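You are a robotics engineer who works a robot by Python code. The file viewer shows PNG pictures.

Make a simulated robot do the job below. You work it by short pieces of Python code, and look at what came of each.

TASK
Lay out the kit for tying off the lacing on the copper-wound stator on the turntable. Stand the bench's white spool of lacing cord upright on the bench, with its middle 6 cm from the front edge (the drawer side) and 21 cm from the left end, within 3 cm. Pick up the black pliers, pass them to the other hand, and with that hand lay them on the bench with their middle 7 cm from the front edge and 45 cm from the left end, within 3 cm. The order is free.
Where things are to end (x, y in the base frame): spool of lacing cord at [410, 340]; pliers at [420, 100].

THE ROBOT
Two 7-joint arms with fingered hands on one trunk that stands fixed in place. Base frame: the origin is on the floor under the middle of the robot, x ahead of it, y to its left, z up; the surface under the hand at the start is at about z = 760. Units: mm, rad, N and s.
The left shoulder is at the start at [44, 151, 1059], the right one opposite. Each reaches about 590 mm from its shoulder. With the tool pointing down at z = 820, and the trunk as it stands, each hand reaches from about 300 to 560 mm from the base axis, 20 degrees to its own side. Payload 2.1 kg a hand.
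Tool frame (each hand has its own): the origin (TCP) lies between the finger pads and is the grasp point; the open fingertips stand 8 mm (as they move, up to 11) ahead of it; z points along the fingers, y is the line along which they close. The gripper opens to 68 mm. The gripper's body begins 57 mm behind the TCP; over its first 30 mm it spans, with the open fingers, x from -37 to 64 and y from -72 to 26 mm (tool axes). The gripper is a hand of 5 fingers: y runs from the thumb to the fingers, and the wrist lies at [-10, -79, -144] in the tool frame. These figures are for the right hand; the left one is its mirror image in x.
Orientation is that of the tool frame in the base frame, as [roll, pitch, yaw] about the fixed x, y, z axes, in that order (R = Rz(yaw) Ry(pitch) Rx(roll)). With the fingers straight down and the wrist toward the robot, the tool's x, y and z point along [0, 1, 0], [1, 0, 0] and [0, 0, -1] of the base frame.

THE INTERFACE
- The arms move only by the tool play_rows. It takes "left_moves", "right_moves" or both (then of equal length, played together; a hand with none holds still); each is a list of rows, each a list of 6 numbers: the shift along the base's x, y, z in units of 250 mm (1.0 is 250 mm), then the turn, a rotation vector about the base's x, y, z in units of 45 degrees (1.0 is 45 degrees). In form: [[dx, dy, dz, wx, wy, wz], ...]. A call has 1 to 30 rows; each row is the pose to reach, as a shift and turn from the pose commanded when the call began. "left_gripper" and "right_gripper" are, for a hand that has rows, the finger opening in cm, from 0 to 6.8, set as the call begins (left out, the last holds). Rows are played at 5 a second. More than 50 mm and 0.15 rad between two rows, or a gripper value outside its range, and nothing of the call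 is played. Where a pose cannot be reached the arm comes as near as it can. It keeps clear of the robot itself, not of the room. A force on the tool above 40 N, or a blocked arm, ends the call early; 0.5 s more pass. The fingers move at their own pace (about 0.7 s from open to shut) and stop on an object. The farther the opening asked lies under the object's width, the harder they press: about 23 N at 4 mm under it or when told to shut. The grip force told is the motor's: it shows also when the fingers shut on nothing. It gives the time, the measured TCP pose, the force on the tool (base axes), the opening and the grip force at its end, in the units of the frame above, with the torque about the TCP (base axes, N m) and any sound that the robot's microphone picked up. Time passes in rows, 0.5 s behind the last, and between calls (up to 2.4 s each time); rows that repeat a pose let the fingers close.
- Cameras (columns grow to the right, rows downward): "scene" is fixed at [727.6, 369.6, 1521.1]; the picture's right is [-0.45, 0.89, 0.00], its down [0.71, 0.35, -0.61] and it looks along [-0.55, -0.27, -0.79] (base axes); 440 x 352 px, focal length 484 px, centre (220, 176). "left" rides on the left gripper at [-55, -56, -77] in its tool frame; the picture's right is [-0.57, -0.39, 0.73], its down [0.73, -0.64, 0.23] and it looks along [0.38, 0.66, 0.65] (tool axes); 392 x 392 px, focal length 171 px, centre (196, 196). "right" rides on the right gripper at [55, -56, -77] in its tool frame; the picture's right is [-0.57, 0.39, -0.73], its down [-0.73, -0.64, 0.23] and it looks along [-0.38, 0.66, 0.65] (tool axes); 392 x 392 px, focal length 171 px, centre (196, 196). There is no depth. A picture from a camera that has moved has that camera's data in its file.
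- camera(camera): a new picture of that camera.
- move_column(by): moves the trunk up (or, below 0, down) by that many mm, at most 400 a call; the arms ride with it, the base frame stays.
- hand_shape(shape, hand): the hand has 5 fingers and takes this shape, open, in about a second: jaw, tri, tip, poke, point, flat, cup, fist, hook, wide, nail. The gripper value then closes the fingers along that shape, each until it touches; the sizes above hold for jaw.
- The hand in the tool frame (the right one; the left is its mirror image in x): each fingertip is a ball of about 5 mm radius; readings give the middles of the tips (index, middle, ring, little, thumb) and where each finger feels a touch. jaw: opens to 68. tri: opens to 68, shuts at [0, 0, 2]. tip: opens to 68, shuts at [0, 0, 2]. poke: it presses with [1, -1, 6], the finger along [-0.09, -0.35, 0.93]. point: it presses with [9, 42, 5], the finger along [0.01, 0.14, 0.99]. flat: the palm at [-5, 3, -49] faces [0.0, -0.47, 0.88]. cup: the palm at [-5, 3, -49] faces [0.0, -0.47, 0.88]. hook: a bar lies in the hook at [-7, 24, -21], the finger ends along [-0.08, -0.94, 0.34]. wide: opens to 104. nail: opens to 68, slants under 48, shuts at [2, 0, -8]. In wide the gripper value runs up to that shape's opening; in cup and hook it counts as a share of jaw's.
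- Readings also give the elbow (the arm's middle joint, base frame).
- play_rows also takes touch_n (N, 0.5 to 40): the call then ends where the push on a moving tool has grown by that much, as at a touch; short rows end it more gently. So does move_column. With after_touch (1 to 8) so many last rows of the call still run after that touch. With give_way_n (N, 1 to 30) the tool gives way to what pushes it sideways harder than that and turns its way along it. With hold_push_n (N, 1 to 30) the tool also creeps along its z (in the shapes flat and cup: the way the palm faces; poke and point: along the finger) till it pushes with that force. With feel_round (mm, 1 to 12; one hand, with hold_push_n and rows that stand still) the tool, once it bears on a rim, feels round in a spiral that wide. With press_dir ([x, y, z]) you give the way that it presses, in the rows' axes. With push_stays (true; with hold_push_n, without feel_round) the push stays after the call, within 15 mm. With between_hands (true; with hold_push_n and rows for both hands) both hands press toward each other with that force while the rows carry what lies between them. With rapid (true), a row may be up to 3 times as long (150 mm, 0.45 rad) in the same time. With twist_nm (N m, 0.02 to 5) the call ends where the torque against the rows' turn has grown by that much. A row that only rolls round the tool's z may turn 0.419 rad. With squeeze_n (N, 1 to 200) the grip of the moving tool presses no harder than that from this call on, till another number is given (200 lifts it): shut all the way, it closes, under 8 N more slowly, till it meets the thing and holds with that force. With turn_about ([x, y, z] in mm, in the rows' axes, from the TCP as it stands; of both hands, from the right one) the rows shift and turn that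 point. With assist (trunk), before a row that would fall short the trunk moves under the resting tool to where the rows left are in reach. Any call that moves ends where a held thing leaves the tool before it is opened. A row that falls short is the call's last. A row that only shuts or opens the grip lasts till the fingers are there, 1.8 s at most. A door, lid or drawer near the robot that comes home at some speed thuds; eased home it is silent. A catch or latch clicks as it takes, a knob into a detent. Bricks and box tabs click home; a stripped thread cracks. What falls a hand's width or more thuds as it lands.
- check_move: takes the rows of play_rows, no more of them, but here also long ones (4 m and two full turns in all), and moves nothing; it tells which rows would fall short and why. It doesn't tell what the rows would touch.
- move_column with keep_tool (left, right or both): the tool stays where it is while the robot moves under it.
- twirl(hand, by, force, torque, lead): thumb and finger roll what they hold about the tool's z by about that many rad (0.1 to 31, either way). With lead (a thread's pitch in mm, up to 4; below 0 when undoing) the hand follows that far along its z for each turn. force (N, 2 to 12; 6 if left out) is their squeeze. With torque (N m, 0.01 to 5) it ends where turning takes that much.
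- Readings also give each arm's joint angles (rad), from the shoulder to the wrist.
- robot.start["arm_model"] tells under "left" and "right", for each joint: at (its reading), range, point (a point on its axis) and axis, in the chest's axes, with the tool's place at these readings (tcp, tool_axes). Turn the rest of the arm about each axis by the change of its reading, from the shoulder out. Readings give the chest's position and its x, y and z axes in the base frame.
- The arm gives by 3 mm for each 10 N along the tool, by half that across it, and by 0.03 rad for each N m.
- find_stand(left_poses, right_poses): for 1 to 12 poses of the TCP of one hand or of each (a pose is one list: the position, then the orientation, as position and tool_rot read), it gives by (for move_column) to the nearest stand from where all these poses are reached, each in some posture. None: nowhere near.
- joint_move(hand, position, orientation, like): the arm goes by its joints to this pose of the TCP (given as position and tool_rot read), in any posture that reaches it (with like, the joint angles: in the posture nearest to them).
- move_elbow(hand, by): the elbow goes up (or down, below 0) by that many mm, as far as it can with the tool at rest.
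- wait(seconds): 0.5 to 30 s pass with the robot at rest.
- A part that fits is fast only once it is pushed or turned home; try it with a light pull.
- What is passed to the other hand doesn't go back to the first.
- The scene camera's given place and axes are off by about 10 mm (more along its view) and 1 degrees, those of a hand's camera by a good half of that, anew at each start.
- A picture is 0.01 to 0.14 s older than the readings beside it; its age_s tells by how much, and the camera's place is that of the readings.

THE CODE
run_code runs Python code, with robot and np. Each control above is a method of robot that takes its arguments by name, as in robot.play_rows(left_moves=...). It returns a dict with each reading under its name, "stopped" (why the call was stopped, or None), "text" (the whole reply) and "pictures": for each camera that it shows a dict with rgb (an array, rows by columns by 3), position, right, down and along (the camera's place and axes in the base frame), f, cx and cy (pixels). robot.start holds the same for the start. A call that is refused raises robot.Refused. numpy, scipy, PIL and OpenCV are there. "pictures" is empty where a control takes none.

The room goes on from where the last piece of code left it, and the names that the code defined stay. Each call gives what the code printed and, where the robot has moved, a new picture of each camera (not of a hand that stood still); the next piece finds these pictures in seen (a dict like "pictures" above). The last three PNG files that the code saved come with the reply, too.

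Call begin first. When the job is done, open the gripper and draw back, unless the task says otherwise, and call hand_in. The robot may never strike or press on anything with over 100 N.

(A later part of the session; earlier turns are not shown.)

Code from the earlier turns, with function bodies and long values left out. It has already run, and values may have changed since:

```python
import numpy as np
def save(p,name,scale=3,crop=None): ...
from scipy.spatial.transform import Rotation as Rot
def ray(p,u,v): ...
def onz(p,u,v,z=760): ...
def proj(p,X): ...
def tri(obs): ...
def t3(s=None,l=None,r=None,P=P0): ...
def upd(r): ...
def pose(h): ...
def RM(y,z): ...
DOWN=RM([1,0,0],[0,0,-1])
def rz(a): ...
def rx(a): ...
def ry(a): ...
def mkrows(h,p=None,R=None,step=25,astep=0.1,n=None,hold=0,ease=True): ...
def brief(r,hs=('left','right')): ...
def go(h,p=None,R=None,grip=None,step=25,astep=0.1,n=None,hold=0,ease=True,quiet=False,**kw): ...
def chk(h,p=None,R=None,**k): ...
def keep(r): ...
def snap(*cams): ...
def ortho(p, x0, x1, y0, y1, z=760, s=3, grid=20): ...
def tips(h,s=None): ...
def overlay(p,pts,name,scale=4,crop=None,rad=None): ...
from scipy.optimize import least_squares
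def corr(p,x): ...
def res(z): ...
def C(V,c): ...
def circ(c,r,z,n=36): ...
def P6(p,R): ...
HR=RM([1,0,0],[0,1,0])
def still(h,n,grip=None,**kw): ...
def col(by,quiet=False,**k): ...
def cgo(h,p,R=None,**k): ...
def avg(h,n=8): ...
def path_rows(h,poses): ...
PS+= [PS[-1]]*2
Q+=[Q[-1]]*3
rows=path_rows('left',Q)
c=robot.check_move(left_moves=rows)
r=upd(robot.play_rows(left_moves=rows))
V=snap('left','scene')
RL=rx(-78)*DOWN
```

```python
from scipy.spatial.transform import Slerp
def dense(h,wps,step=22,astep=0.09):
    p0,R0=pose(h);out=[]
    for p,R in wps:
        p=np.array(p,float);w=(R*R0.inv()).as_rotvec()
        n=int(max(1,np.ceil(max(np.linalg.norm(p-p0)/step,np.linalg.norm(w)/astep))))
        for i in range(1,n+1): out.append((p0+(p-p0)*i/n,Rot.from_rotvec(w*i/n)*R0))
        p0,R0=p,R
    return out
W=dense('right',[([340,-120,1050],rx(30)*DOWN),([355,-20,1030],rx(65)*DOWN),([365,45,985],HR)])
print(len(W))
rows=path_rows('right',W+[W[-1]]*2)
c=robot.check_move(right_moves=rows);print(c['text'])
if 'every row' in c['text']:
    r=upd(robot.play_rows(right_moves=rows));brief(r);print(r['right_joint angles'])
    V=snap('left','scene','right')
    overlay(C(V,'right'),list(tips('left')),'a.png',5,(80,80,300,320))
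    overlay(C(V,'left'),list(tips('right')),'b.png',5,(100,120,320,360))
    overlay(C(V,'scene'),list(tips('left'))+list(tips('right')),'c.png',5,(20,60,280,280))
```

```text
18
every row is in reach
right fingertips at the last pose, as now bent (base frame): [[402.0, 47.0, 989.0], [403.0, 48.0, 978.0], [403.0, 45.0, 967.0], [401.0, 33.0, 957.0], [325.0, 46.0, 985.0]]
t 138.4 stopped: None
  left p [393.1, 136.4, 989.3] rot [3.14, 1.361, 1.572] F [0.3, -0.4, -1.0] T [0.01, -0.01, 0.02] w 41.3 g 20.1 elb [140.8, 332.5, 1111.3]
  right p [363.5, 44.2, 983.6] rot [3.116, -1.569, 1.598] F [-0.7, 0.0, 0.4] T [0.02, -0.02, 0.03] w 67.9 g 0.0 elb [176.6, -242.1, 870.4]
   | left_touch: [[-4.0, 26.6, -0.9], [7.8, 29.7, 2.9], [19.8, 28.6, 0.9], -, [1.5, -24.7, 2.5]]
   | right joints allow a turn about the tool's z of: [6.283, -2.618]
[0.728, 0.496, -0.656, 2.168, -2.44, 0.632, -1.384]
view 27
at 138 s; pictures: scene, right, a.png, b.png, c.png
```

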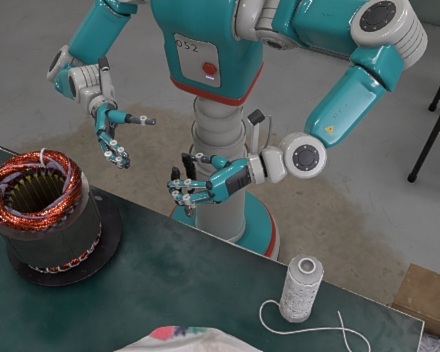

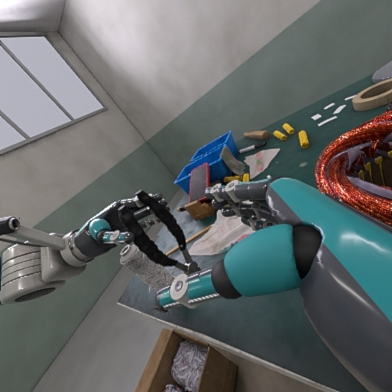

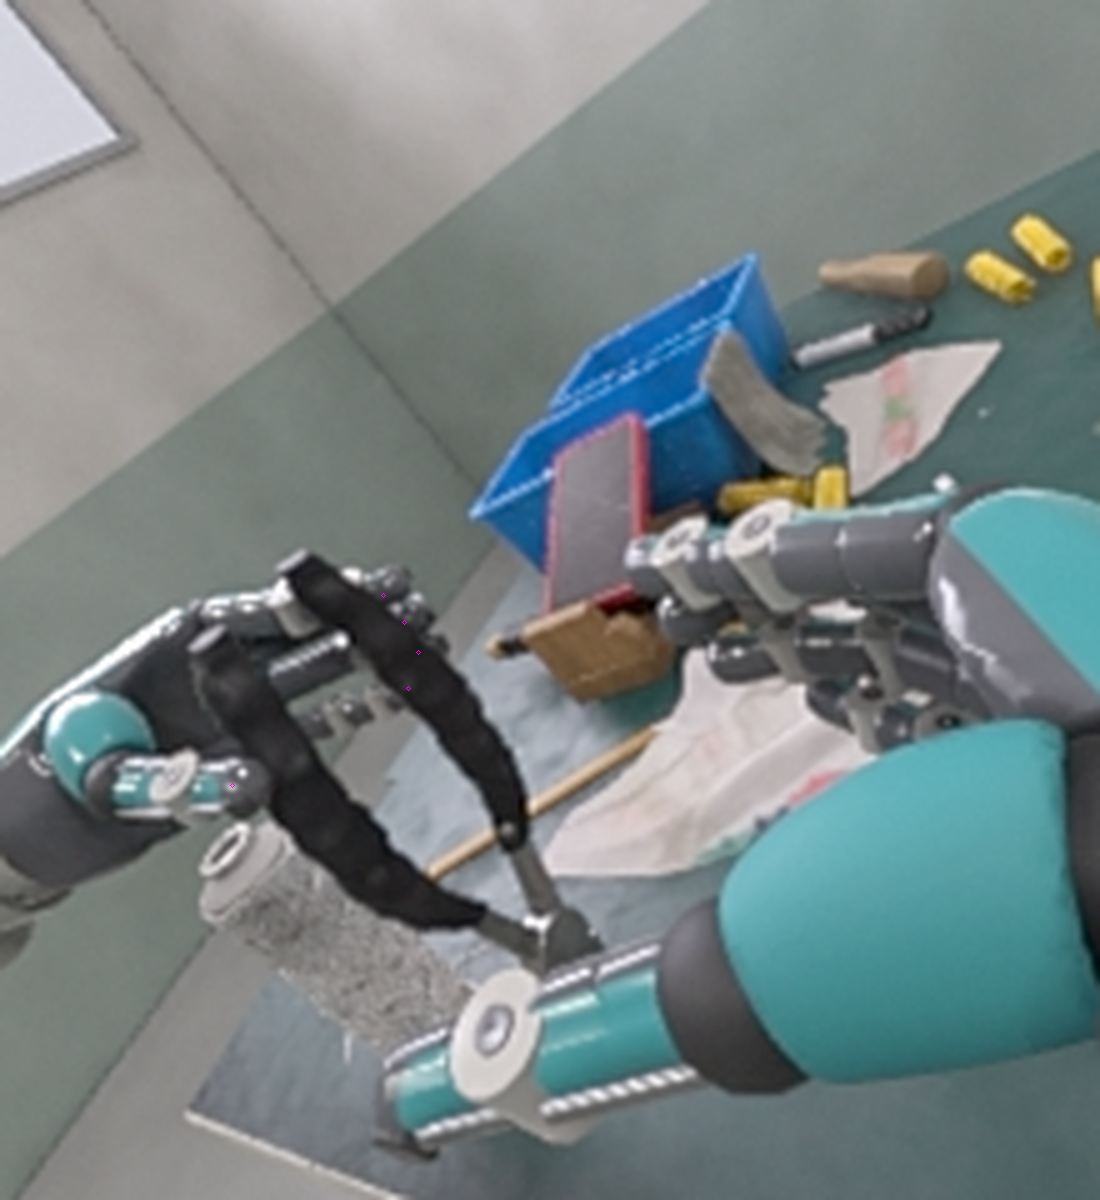

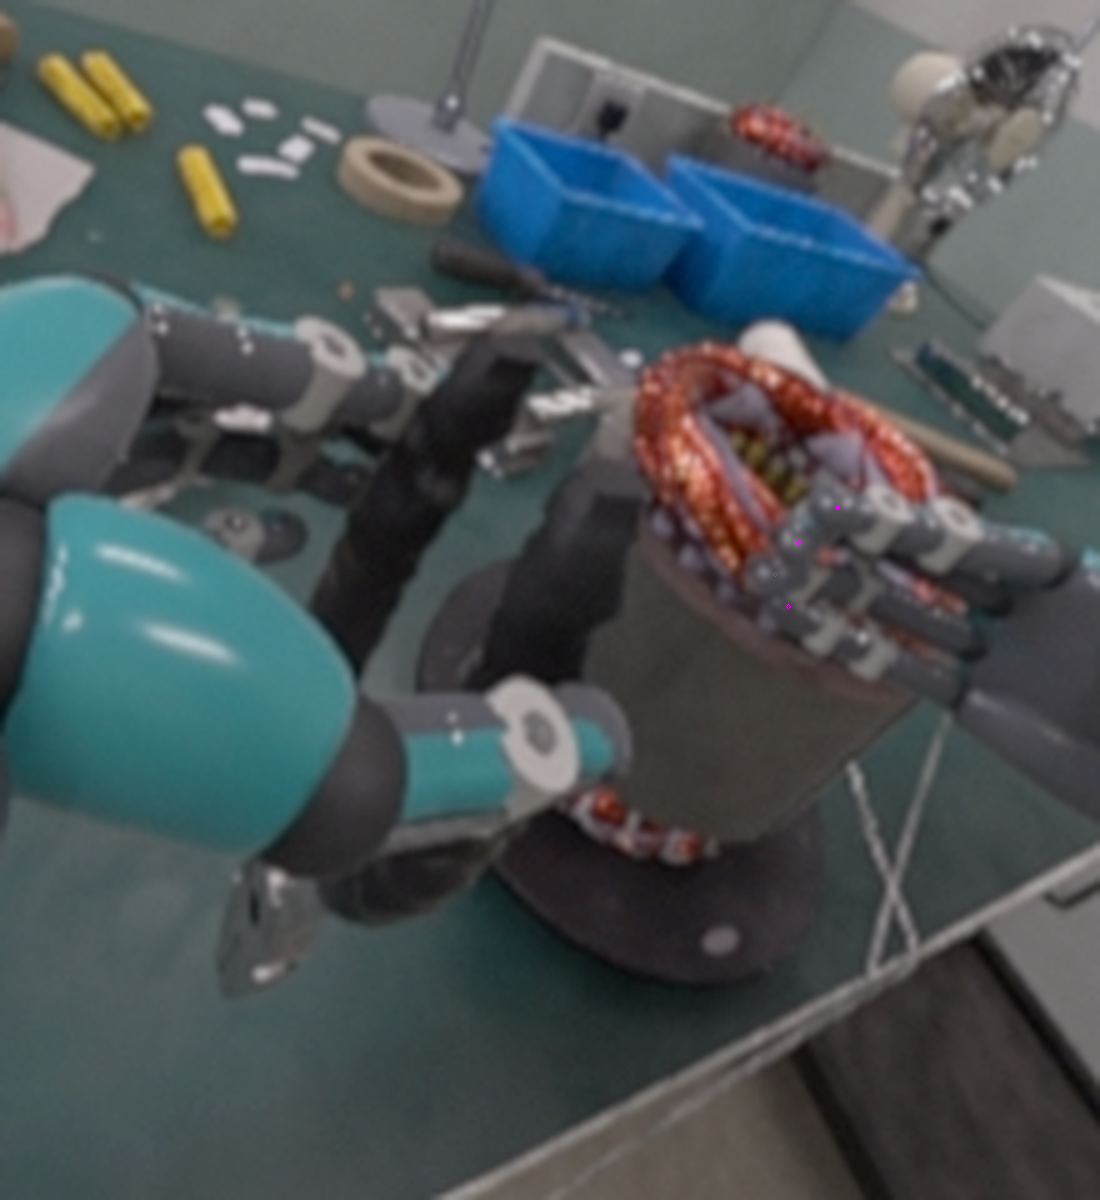

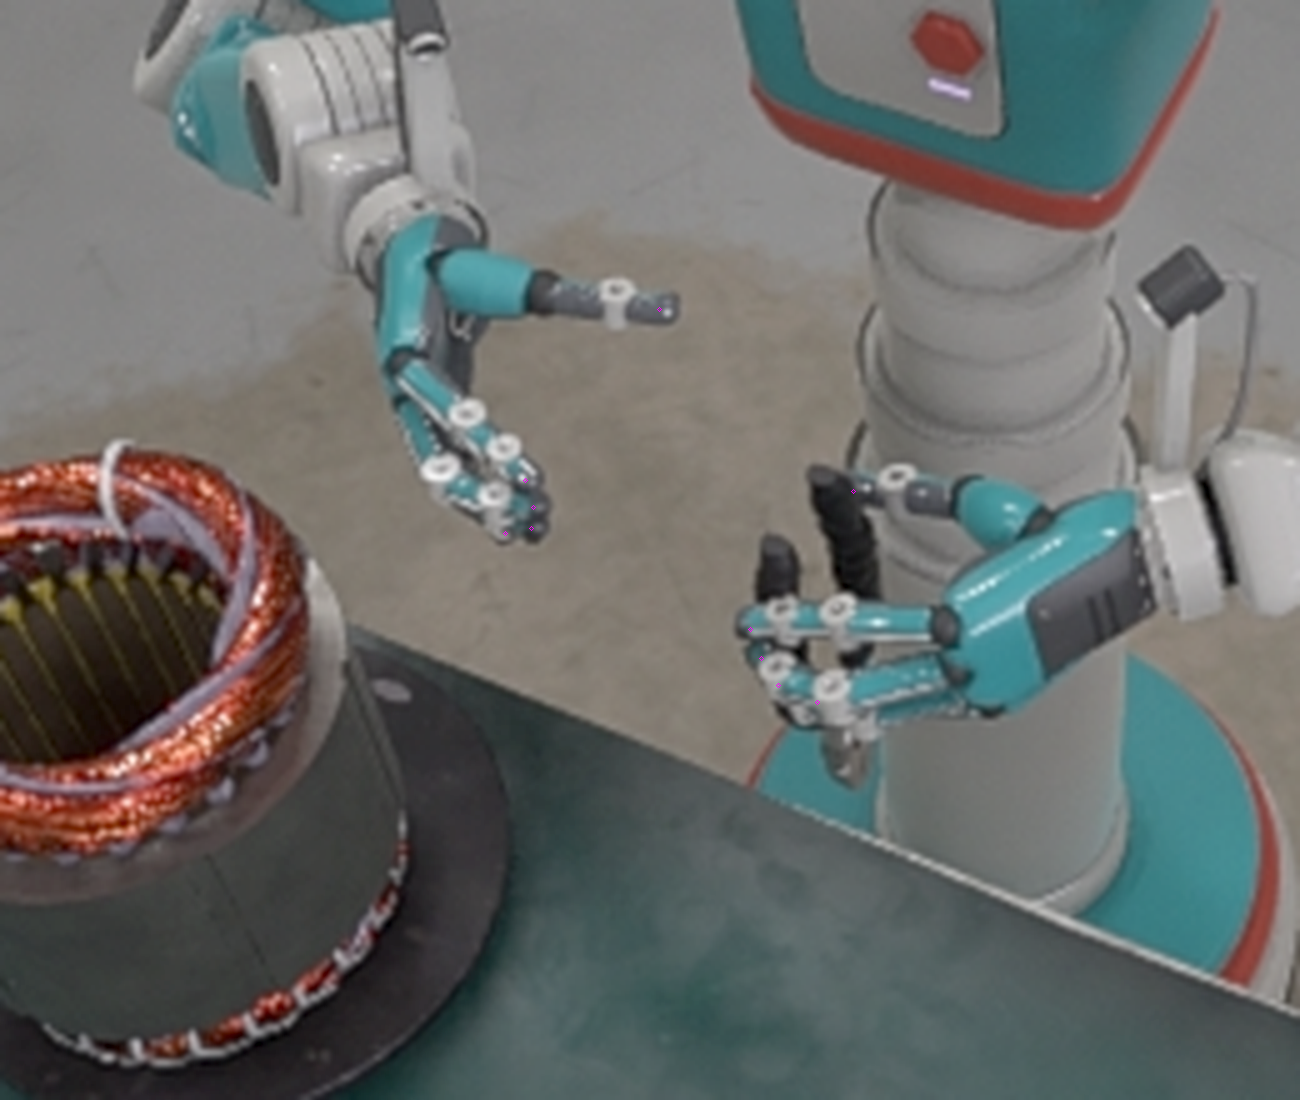

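```python
MODEL=dict(hn=(147,-14.2,0),hf=(147,14.2,0),sn=(237,-11,0),sf=(237,11,0),pt=(264,0,6),pb=(264,0,-6),tip=(291.5,0,0))
# pliers frame: a along to the nose, b across (+X), c = b x a (up at the start)
def mp(k): a,b,c=MODEL[k];return np.array([b,a-206,c],float)
def outline():
    s=[147,160,175,190,200,210,220,230,237,255,264,275,291];w=[19,23,26,27.5,28,27,24.5,18.5,14,9,10.5,10,5.5]
    ss=np.arange(147,292,4);ww=np.interp(ss,s,w)
    return np.r_[np.c_[ww,ss-206,0*ss],np.c_[-ww,ss-206,0*ss]]
def fit(obs,p0,R0,extra=None):
    def f(x):
        Rr=Rot.from_rotvec(x[3:])*R0;o=[]
        for cam,k,u,v,sg in obs: o+=list((proj(cam,p0+x[:3]+Rr.apply(mp(k)))-[u,v])/sg)
        if extra: o+=extra(p0+x[:3],Rr)
        return np.array(o)
    s=least_squares(f,np.zeros(6),x_scale=[1,1,1,.01,.01,.01],loss='soft_l1')
    print('res',s.fun.round(1));return p0+s.x[:3],Rot.from_rotvec(s.x[3:])*R0
cr,cl,cs=C(V,'right'),C(V,'left'),C(V,'scene')
f5=lambda c,u,v:(c[0]+u/5,c[1]+v/5)
# offset of right camera against the left finger tips
tl=tips('left');d=np.mean([np.array(f5((80,80),392,581))-proj(cr,tl[0]),np.array(f5((80,80),240,788))-proj(cr,tl[4])],0);print('px off',d)
obs=[(cr,k,*(np.array(f5((80,80),u,v))-d),1.2) for k,u,v in[('hn',207,640),('hf',293,562),('sn',483,915),('sf',515,843),('pb',562,940)]]
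obs+=[(cl,k,*f5((100,120),u,v),s) for k,u,v,s in[('hf',512,345,2),('hn',607,480,3),('pt',254,908,1),('tip',250,985,1.5)]]
obs+=[(cs,k,*f5((20,60),u,v),1) for k,u,v in[('hn',822,475),('hf',777,545),('tip',850,782)]]
PP,PR=fit(obs,np.array([395,134,955.]),rx(-90))
print(PP,PR.as_matrix().round(3).tolist(),np.degrees((PR*rx(90)).as_rotvec()))
pl,Rl=pose('left');print('in left tool',Rl.inv().apply(PP-pl)); print('left tips in pliers frame',PR.inv().apply(tl-PP))
pts=list(PP+PR.apply(outline()))
overlay(cr,pts,'a.png',6,(90,160,230,300));overlay(cl,pts,'b.png',6,(120,170,260,330));overlay(cs,pts,'c.png',8,(140,130,250,230))
```

```text
px off [ 1.8 -1.1]
res [-0.4  0.8  0.2  0.2 -1.6 -0.2  0.  -0.5  1.6  0.6 -0.4 -0.5  1.   0.2
  0.2  0.2 -0.5 -1.8 -0.1 -0.1 -0.4  1.7  0.4 -0.7]
[392.1 135.4 953. ] [[0.998, -0.062, -0.028], [0.029, 0.008, 1.0], [-0.061, -0.998, 0.01]] [0.5 3.5 1.6]
in left tool [35.3 -1.   8.6]
left tips in pliers frame [[ 27.9 -39.4  -3.5]
 [ 30.  -29.8  -0.4]
 [ 31.  -20.1   4. ]
 [ 27.9 -12.2  13.4]
 [-27.7 -34.5   0.2]]
at 138 s; pictures: a.png, b.png, c.png
```

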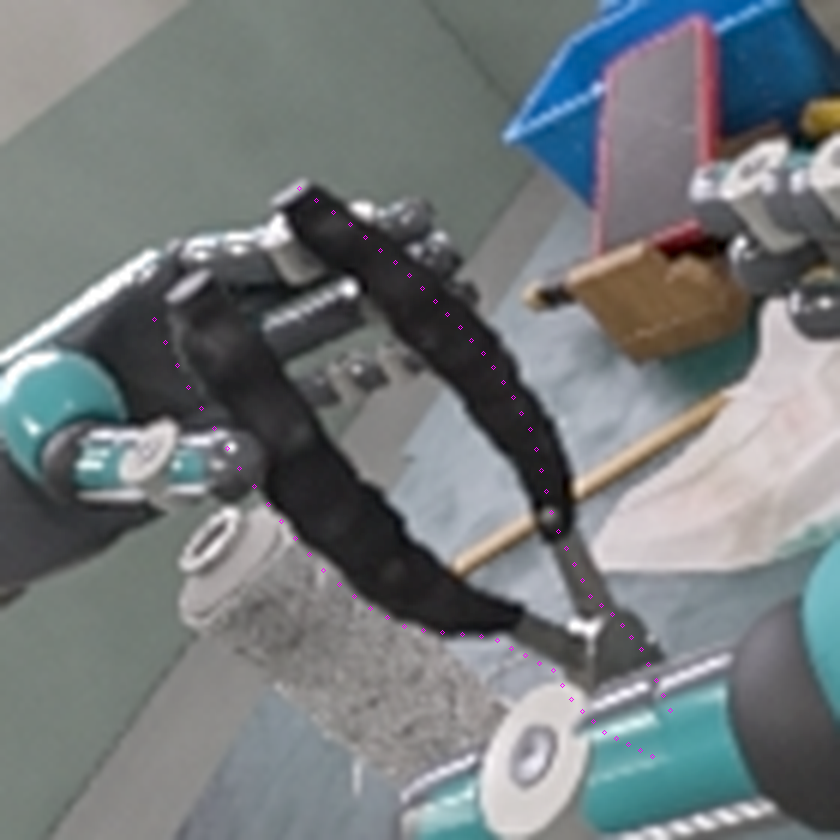

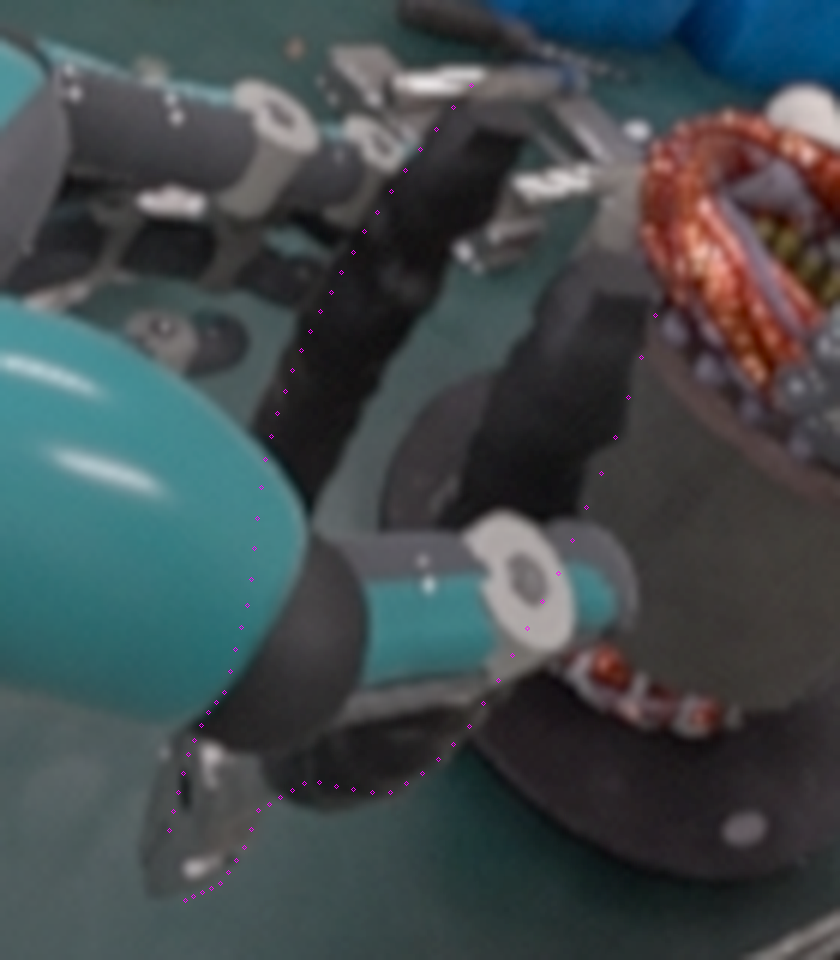

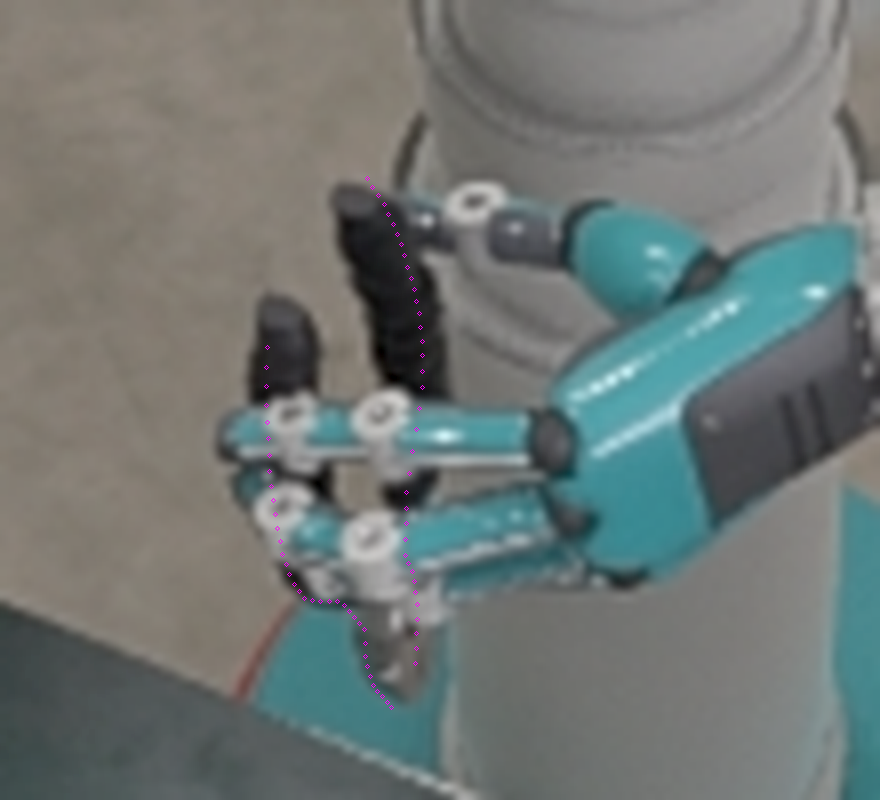

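```python
RH=RM(PR.apply([1,0,0]),PR.apply([0,0,1]))
TG=PP+PR.apply([0,1,0])
REL=(Rl.inv().apply(PP-pl),Rl.inv()*PR)
def plpose():
    pl,Rl=pose('left');return pl+Rl.apply(REL[0]),Rl*REL[1]
print(robot.check_move(right_moves=path_rows('right',[(TG-RH.apply([0,0,28]),RH),(TG-RH.apply([0,0,12]),RH),(TG,RH)]))['text'])
cgo('right',[375,90,965],RH,step=12,hold=0)
r=cgo('right',TG-RH.apply([0,0,28]),RH,step=8,hold=3)
brief(r,('left',))
V=snap('left','scene','right')
PP,PR=plpose();print(PP)
pr,Rr=pose('right');print('pliers in right tool',Rr.inv().apply(PP-pr))
pts=list(PP+PR.apply(outline()))
overlay(C(V,'right'),pts+list(tips('left'))+list(tips('right')),'a.png',5,(80,120,280,340))
overlay(C(V,'left'),pts+list(tips('right')),'b.png',5,(110,150,330,350))
overlay(C(V,'scene'),pts+list(tips('right')),'c.png',6,(50,80,250,240))
```

```text
every row is in reach
right fingertips at the last pose, as now bent (base frame): [[431.0, 139.0, 955.0], [431.0, 140.0, 944.0], [430.0, 137.0, 933.0], [428.0, 125.0, 923.0], [354.0, 136.0, 956.0]]
t 140.4 stopped: None
  right p [375.9, 89.4, 967.5] rot [-1.435, -1.507, -0.105] F [-0.2, 0.2, 0.3] T [-0.02, -0.02, 0.03] w 67.9 g 0.0 elb [191.4, -201.0, 864.7]
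   | left_touch: [[-2.8, 25.8, -1.3], [8.5, 28.8, 3.4], [19.7, 29.2, 2.4], -, [-0.1, -25.0, 1.1]]
   | right joints allow a turn about the tool's z of: [2.967, -2.443]
t 142.1 stopped: None
  right p [393.9, 108.5, 949.3] rot [-1.435, -1.507, -0.105] F [-0.9, 0.6, 0.3] T [-0.01, 0.03, 0.03] w 67.9 g 0.1 elb [196.3, -185.6, 866.4]
   | left_touch: [[-3.5, 26.5, -1.2], [7.3, 29.8, 3.1], [19.2, 28.9, 0.5], -, [1.6, -24.7, 2.0]]
   | right joints allow a turn about the tool's z of: [2.443, -1.92]
t 142.1 stopped: None
  left p [393.2, 136.5, 989.3] rot [-3.135, 1.361, 1.58] F [0.7, -0.4, -2.4] T [0.01, -0.02, -0.01] w 41.5 g 20.1 elb [140.8, 332.5, 1111.3]
   | left_touch: [[-3.5, 26.5, -1.2], [7.3, 29.8, 3.1], [19.2, 28.9, 0.5], -, [1.6, -24.7, 2.0]]
   | right joints allow a turn about the tool's z of: [2.443, -1.92]
view 28
[392.2 135.5 953. ]
pliers in right tool [ 3.4 -1.1 27. ]
at 142 s; pictures: scene, right, a.png, b.png, c.png
```

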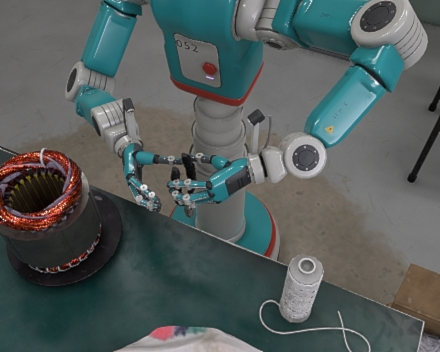

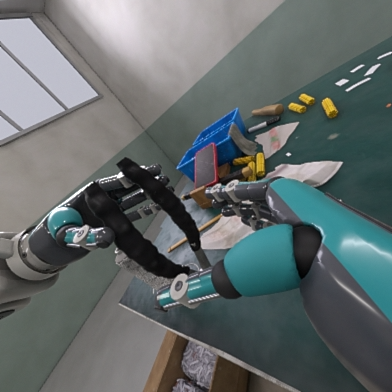

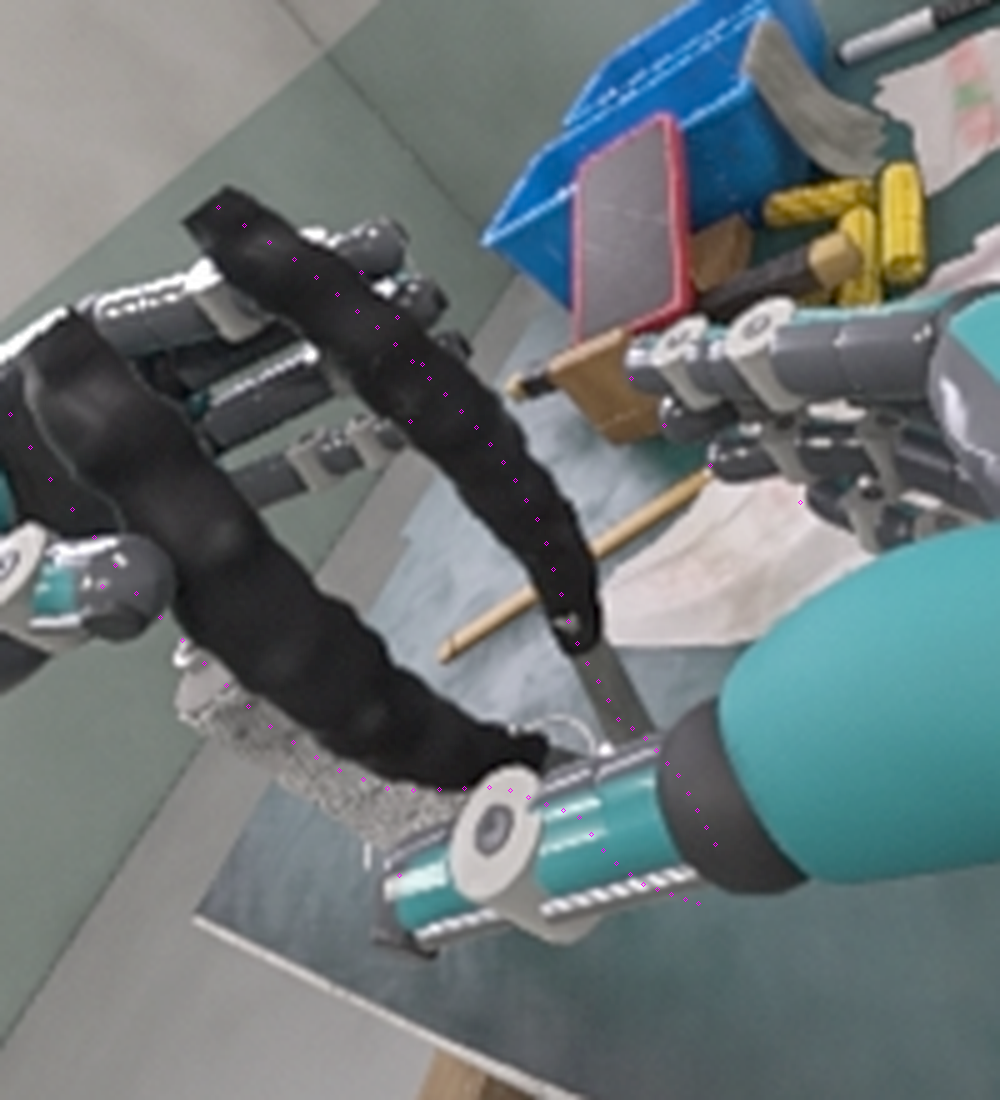

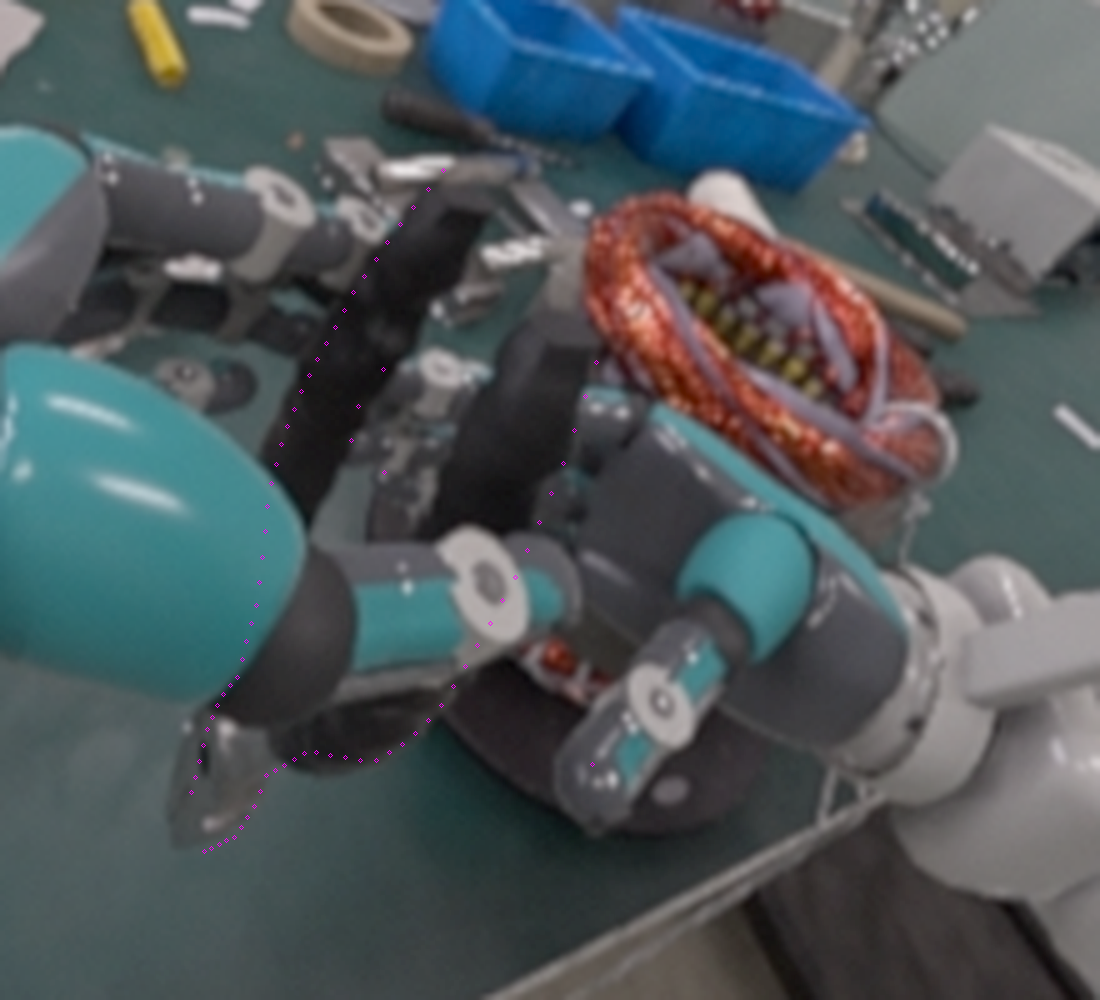

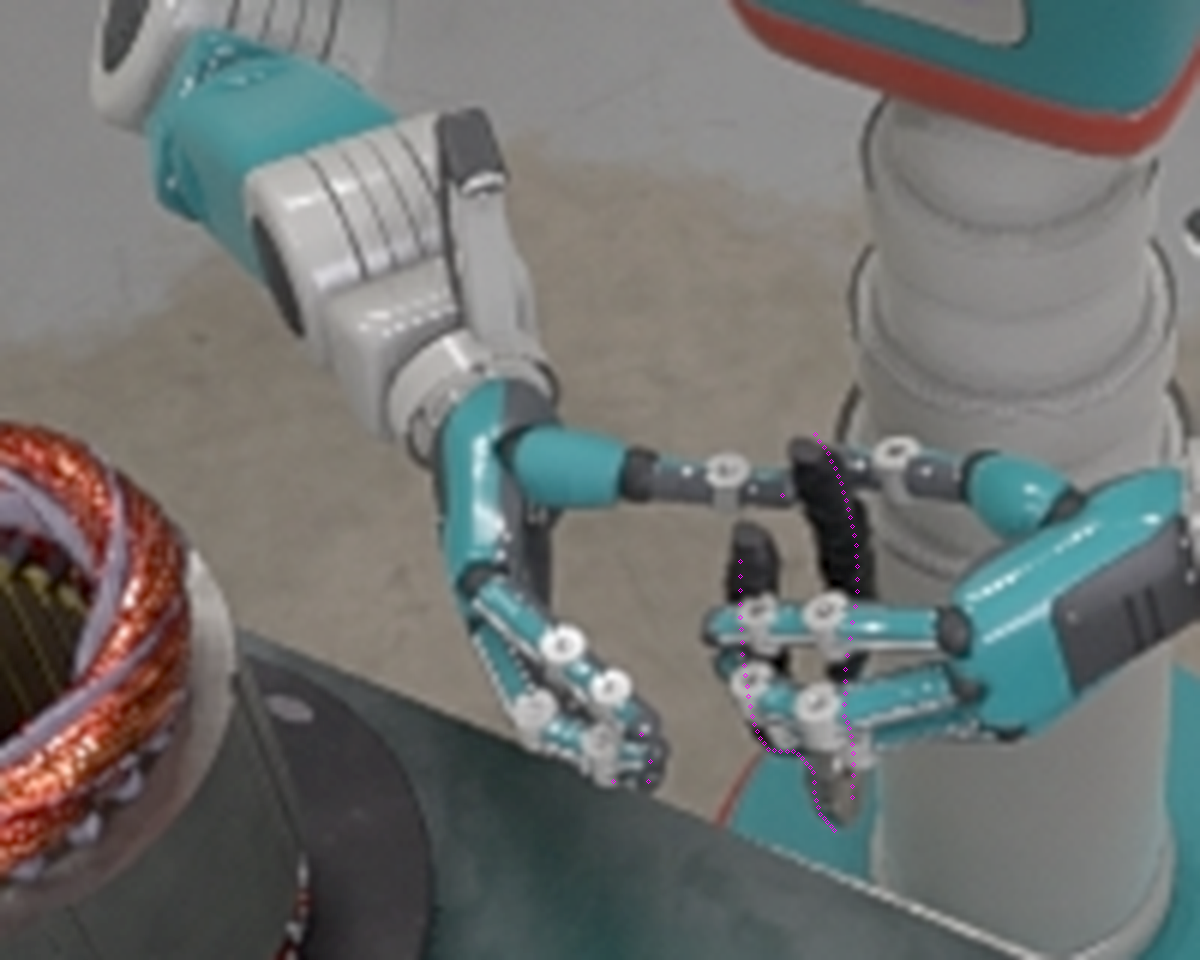

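```python
TG=PP+PR.apply([0,0,0.5])
r=go('right',TG-RH.apply([0,0,12]),RH,step=4,hold=2,touch_n=2.5)
pr,Rr=pose('right');PP,PR=plpose();print('pliers in right tool',Rr.inv().apply(PP-pr))
if not r['stopped']:
    r=go('right',TG,RH,step=3,hold=3,touch_n=2.5)
brief(r,('left',))
V=snap('left','scene','right')
PP,PR=plpose()
pr,Rr=pose('right');print('pliers in right tool',Rr.inv().apply(PP-pr))
pts=list(PP+PR.apply(outline()))
overlay(C(V,'right'),[],'a.png',5,(80,120,280,340))
overlay(C(V,'left'),list(tips('right')),'b.png',5,(110,150,330,350))
overlay(C(V,'scene'),list(tips('right')),'c.png',8,(110,120,250,230))
```

```text
t 143.9 stopped: None
  right p [393.8, 123.5, 955.4] rot [-1.352, -1.515, -0.2] F [0.0, -0.3, -0.1] T [0.04, -0.01, 0.04] w 67.9 g 0.0 elb [199.3, -168.7, 865.1]
   | left_touch: [[-3.4, 26.2, -0.9], [7.5, 29.0, 2.4], [19.6, 29.7, 2.5], -, [0.3, -23.2, 2.1]]
   | right joints allow a turn about the tool's z of: [2.269, -1.745]
pliers in right tool [-2.6 -1.3 11.9]
t 146.3 stopped: None
  right p [387.8, 137.1, 953.5] rot [-1.501, -1.504, -0.042] F [-0.3, 0.2, -0.3] T [-0.02, 0.01, 0.0] w 65.9 g 0.2 elb [198.5, -157.8, 862.0]
   | left_touch: [[-3.6, 26.7, -1.1], [7.8, 28.6, 2.9], [18.3, 28.1, 1.9], -, [-1.3, -24.4, 2.2]]
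   | right joints allow a turn about the tool's z of: [2.269, -1.745]
t 146.3 stopped: None
  left p [393.2, 136.5, 989.3] rot [-3.135, 1.361, 1.58] F [0.2, 0.8, -1.7] T [0.01, -0.03, 0.03] w 41.5 g 19.7 elb [140.8, 332.5, 1111.3]
   | left_touch: [[-3.6, 26.7, -1.1], [7.8, 28.6, 2.9], [18.3, 28.1, 1.9], -, [-1.3, -24.4, 2.2]]
   | right joints allow a turn about the tool's z of: [2.269, -1.745]
view 29
pliers in right tool [-0.2  4.3 -1.8]
at 146 s; pictures: scene, right, a.png, b.png, c.png
```

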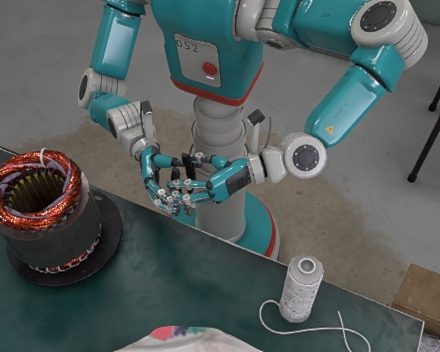

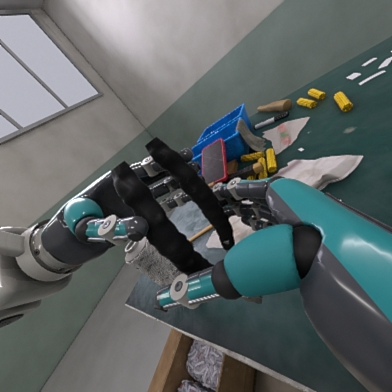

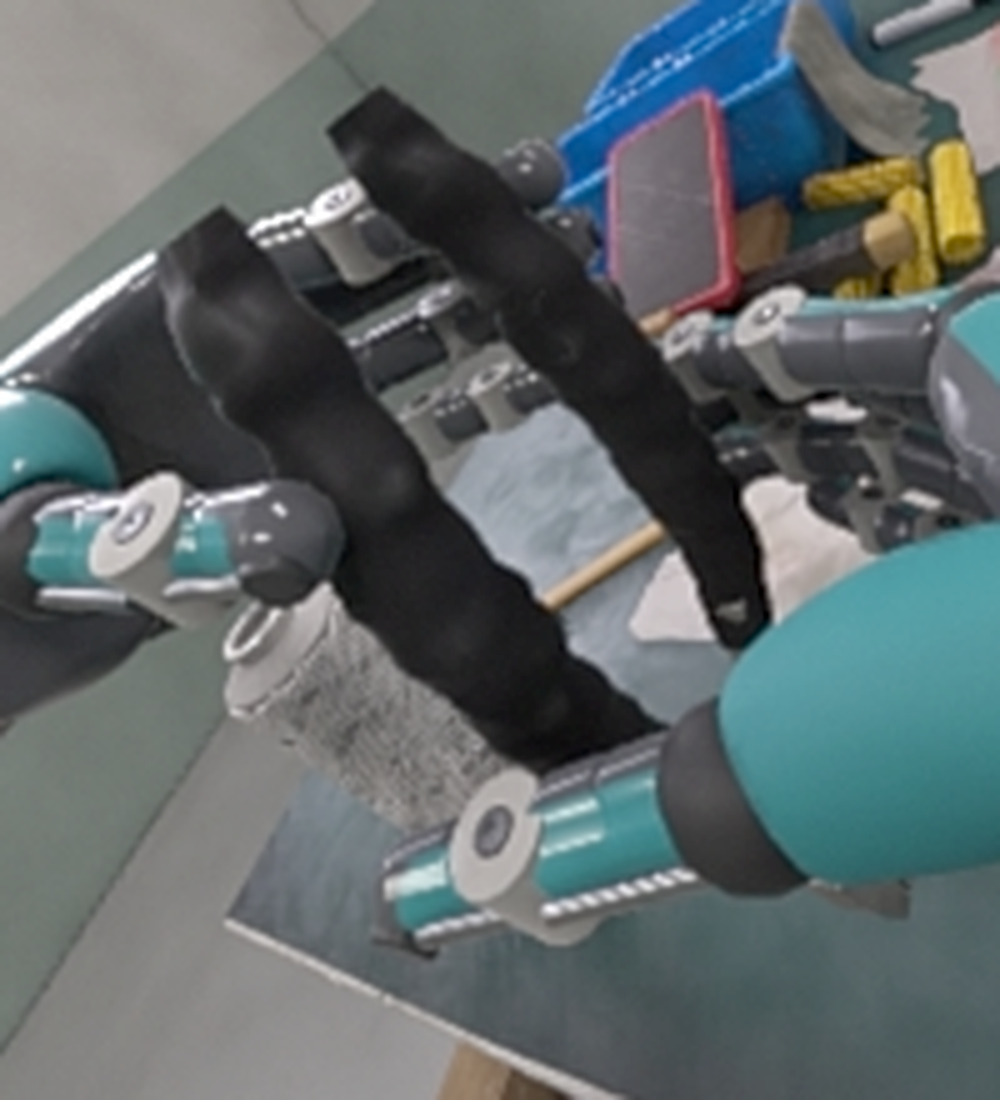

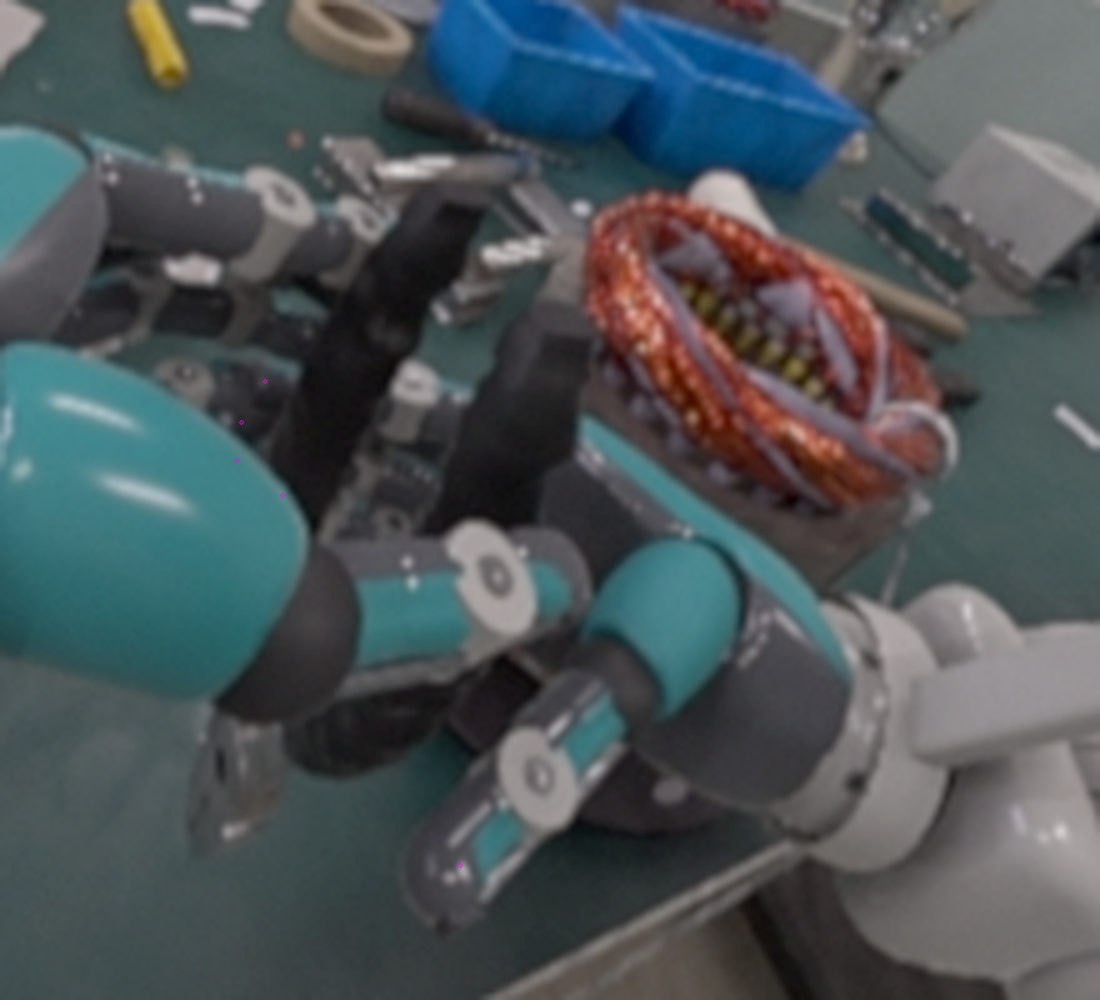

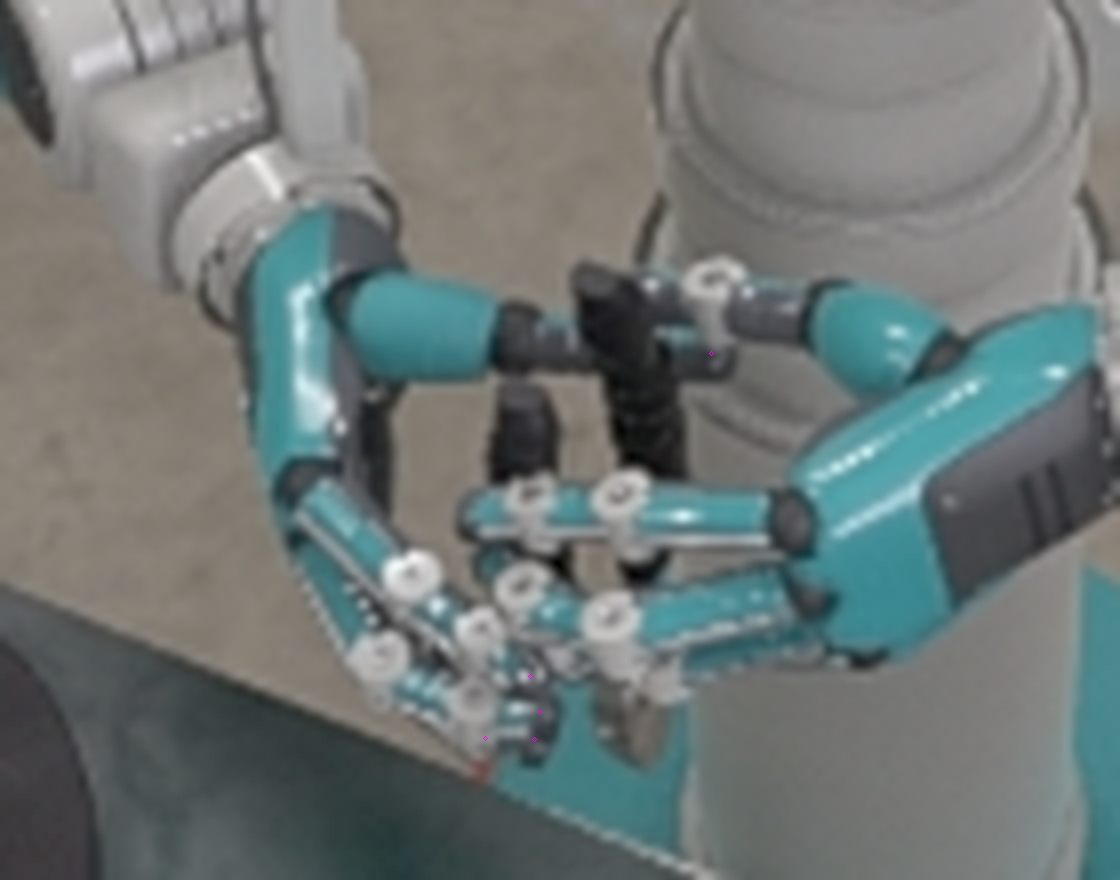

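```python
r=upd(robot.play_rows(right_moves=[[1.5/250,0,0,0,0,0]]+[[2.8/250,0,0,0,0,0]]*3));brief(r,('right',))
PP,PR=plpose();pr,Rr=pose('right');print('pliers in right tool',Rr.inv().apply(PP-pr))
r=still('right',9,0,squeeze_n=5);brief(r,('left',))
V=snap('left','scene','right')
overlay(C(V,'right'),[],'a.png',5,(80,120,280,340))
overlay(C(V,'left'),list(tips('right')),'b.png',5,(110,150,330,350))
```

```text
t 147.4 stopped: None
  right p [393.9, 136.4, 952.4] rot [-1.501, -1.504, -0.042] F [-0.5, 0.4, 0.5] T [0.05, -0.02, 0.01] w 65.9 g 0.0 elb [199.1, -157.6, 865.3]
   | left_touch: [[-2.5, 27.5, -1.1], [8.3, 29.0, 3.6], [18.7, 29.0, 0.4], -, [0.1, -23.5, 2.8]]
   | right joints allow a turn about the tool's z of: [2.269, -1.745]
pliers in right tool [ 0.5 -1.8 -0.9]
t 149.9 stopped: None
  right p [393.6, 136.7, 952.6] rot [-1.501, -1.504, -0.042] F [0.7, -0.3, 0.8] T [-0.02, -0.03, -0.03] w 51.5 g 5.1 elb [199.1, -157.6, 865.3]
   | left_touch: [[-2.4, 25.6, -0.5], [7.2, 29.0, 2.4], [18.2, 29.2, 1.7], -, [0.2, -23.4, 1.8]]
   | right_touch: [[4.5, 27.6, -2.2], [-6.6, 26.2, -0.4], [-17.1, 23.3, -0.4], -, [0.6, -29.8, -2.7]]
   | right joints allow a turn about the tool's z of: [2.269, -1.745]
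  tips [[4.1, 29.9, 2.8], [-7.1, 28.7, 3.1], [-17.5, 26.5, 0.0], [-28.2, 27.2, -7.8], [-0.1, -30.8, 1.6]] mean [0.15, 0.23, 0.07]
t 149.9 stopped: None
  left p [393.2, 136.4, 989.3] rot [-3.135, 1.361, 1.58] F [-0.2, -0.2, -1.2] T [-0.03, 0.07, 0.06] w 40.9 g 20.4 elb [140.8, 332.5, 1111.3]
   | left_touch: [[-2.4, 25.6, -0.5], [7.2, 29.0, 2.4], [18.2, 29.2, 1.7], -, [0.2, -23.4, 1.8]]
   | right_touch: [[4.5, 27.6, -2.2], [-6.6, 26.2, -0.4], [-17.1, 23.3, -0.4], -, [0.6, -29.8, -2.7]]
   | right joints allow a turn about the tool's z of: [2.269, -1.745]
view 30
at 150 s; pictures: scene, right, a.png, b.png
```

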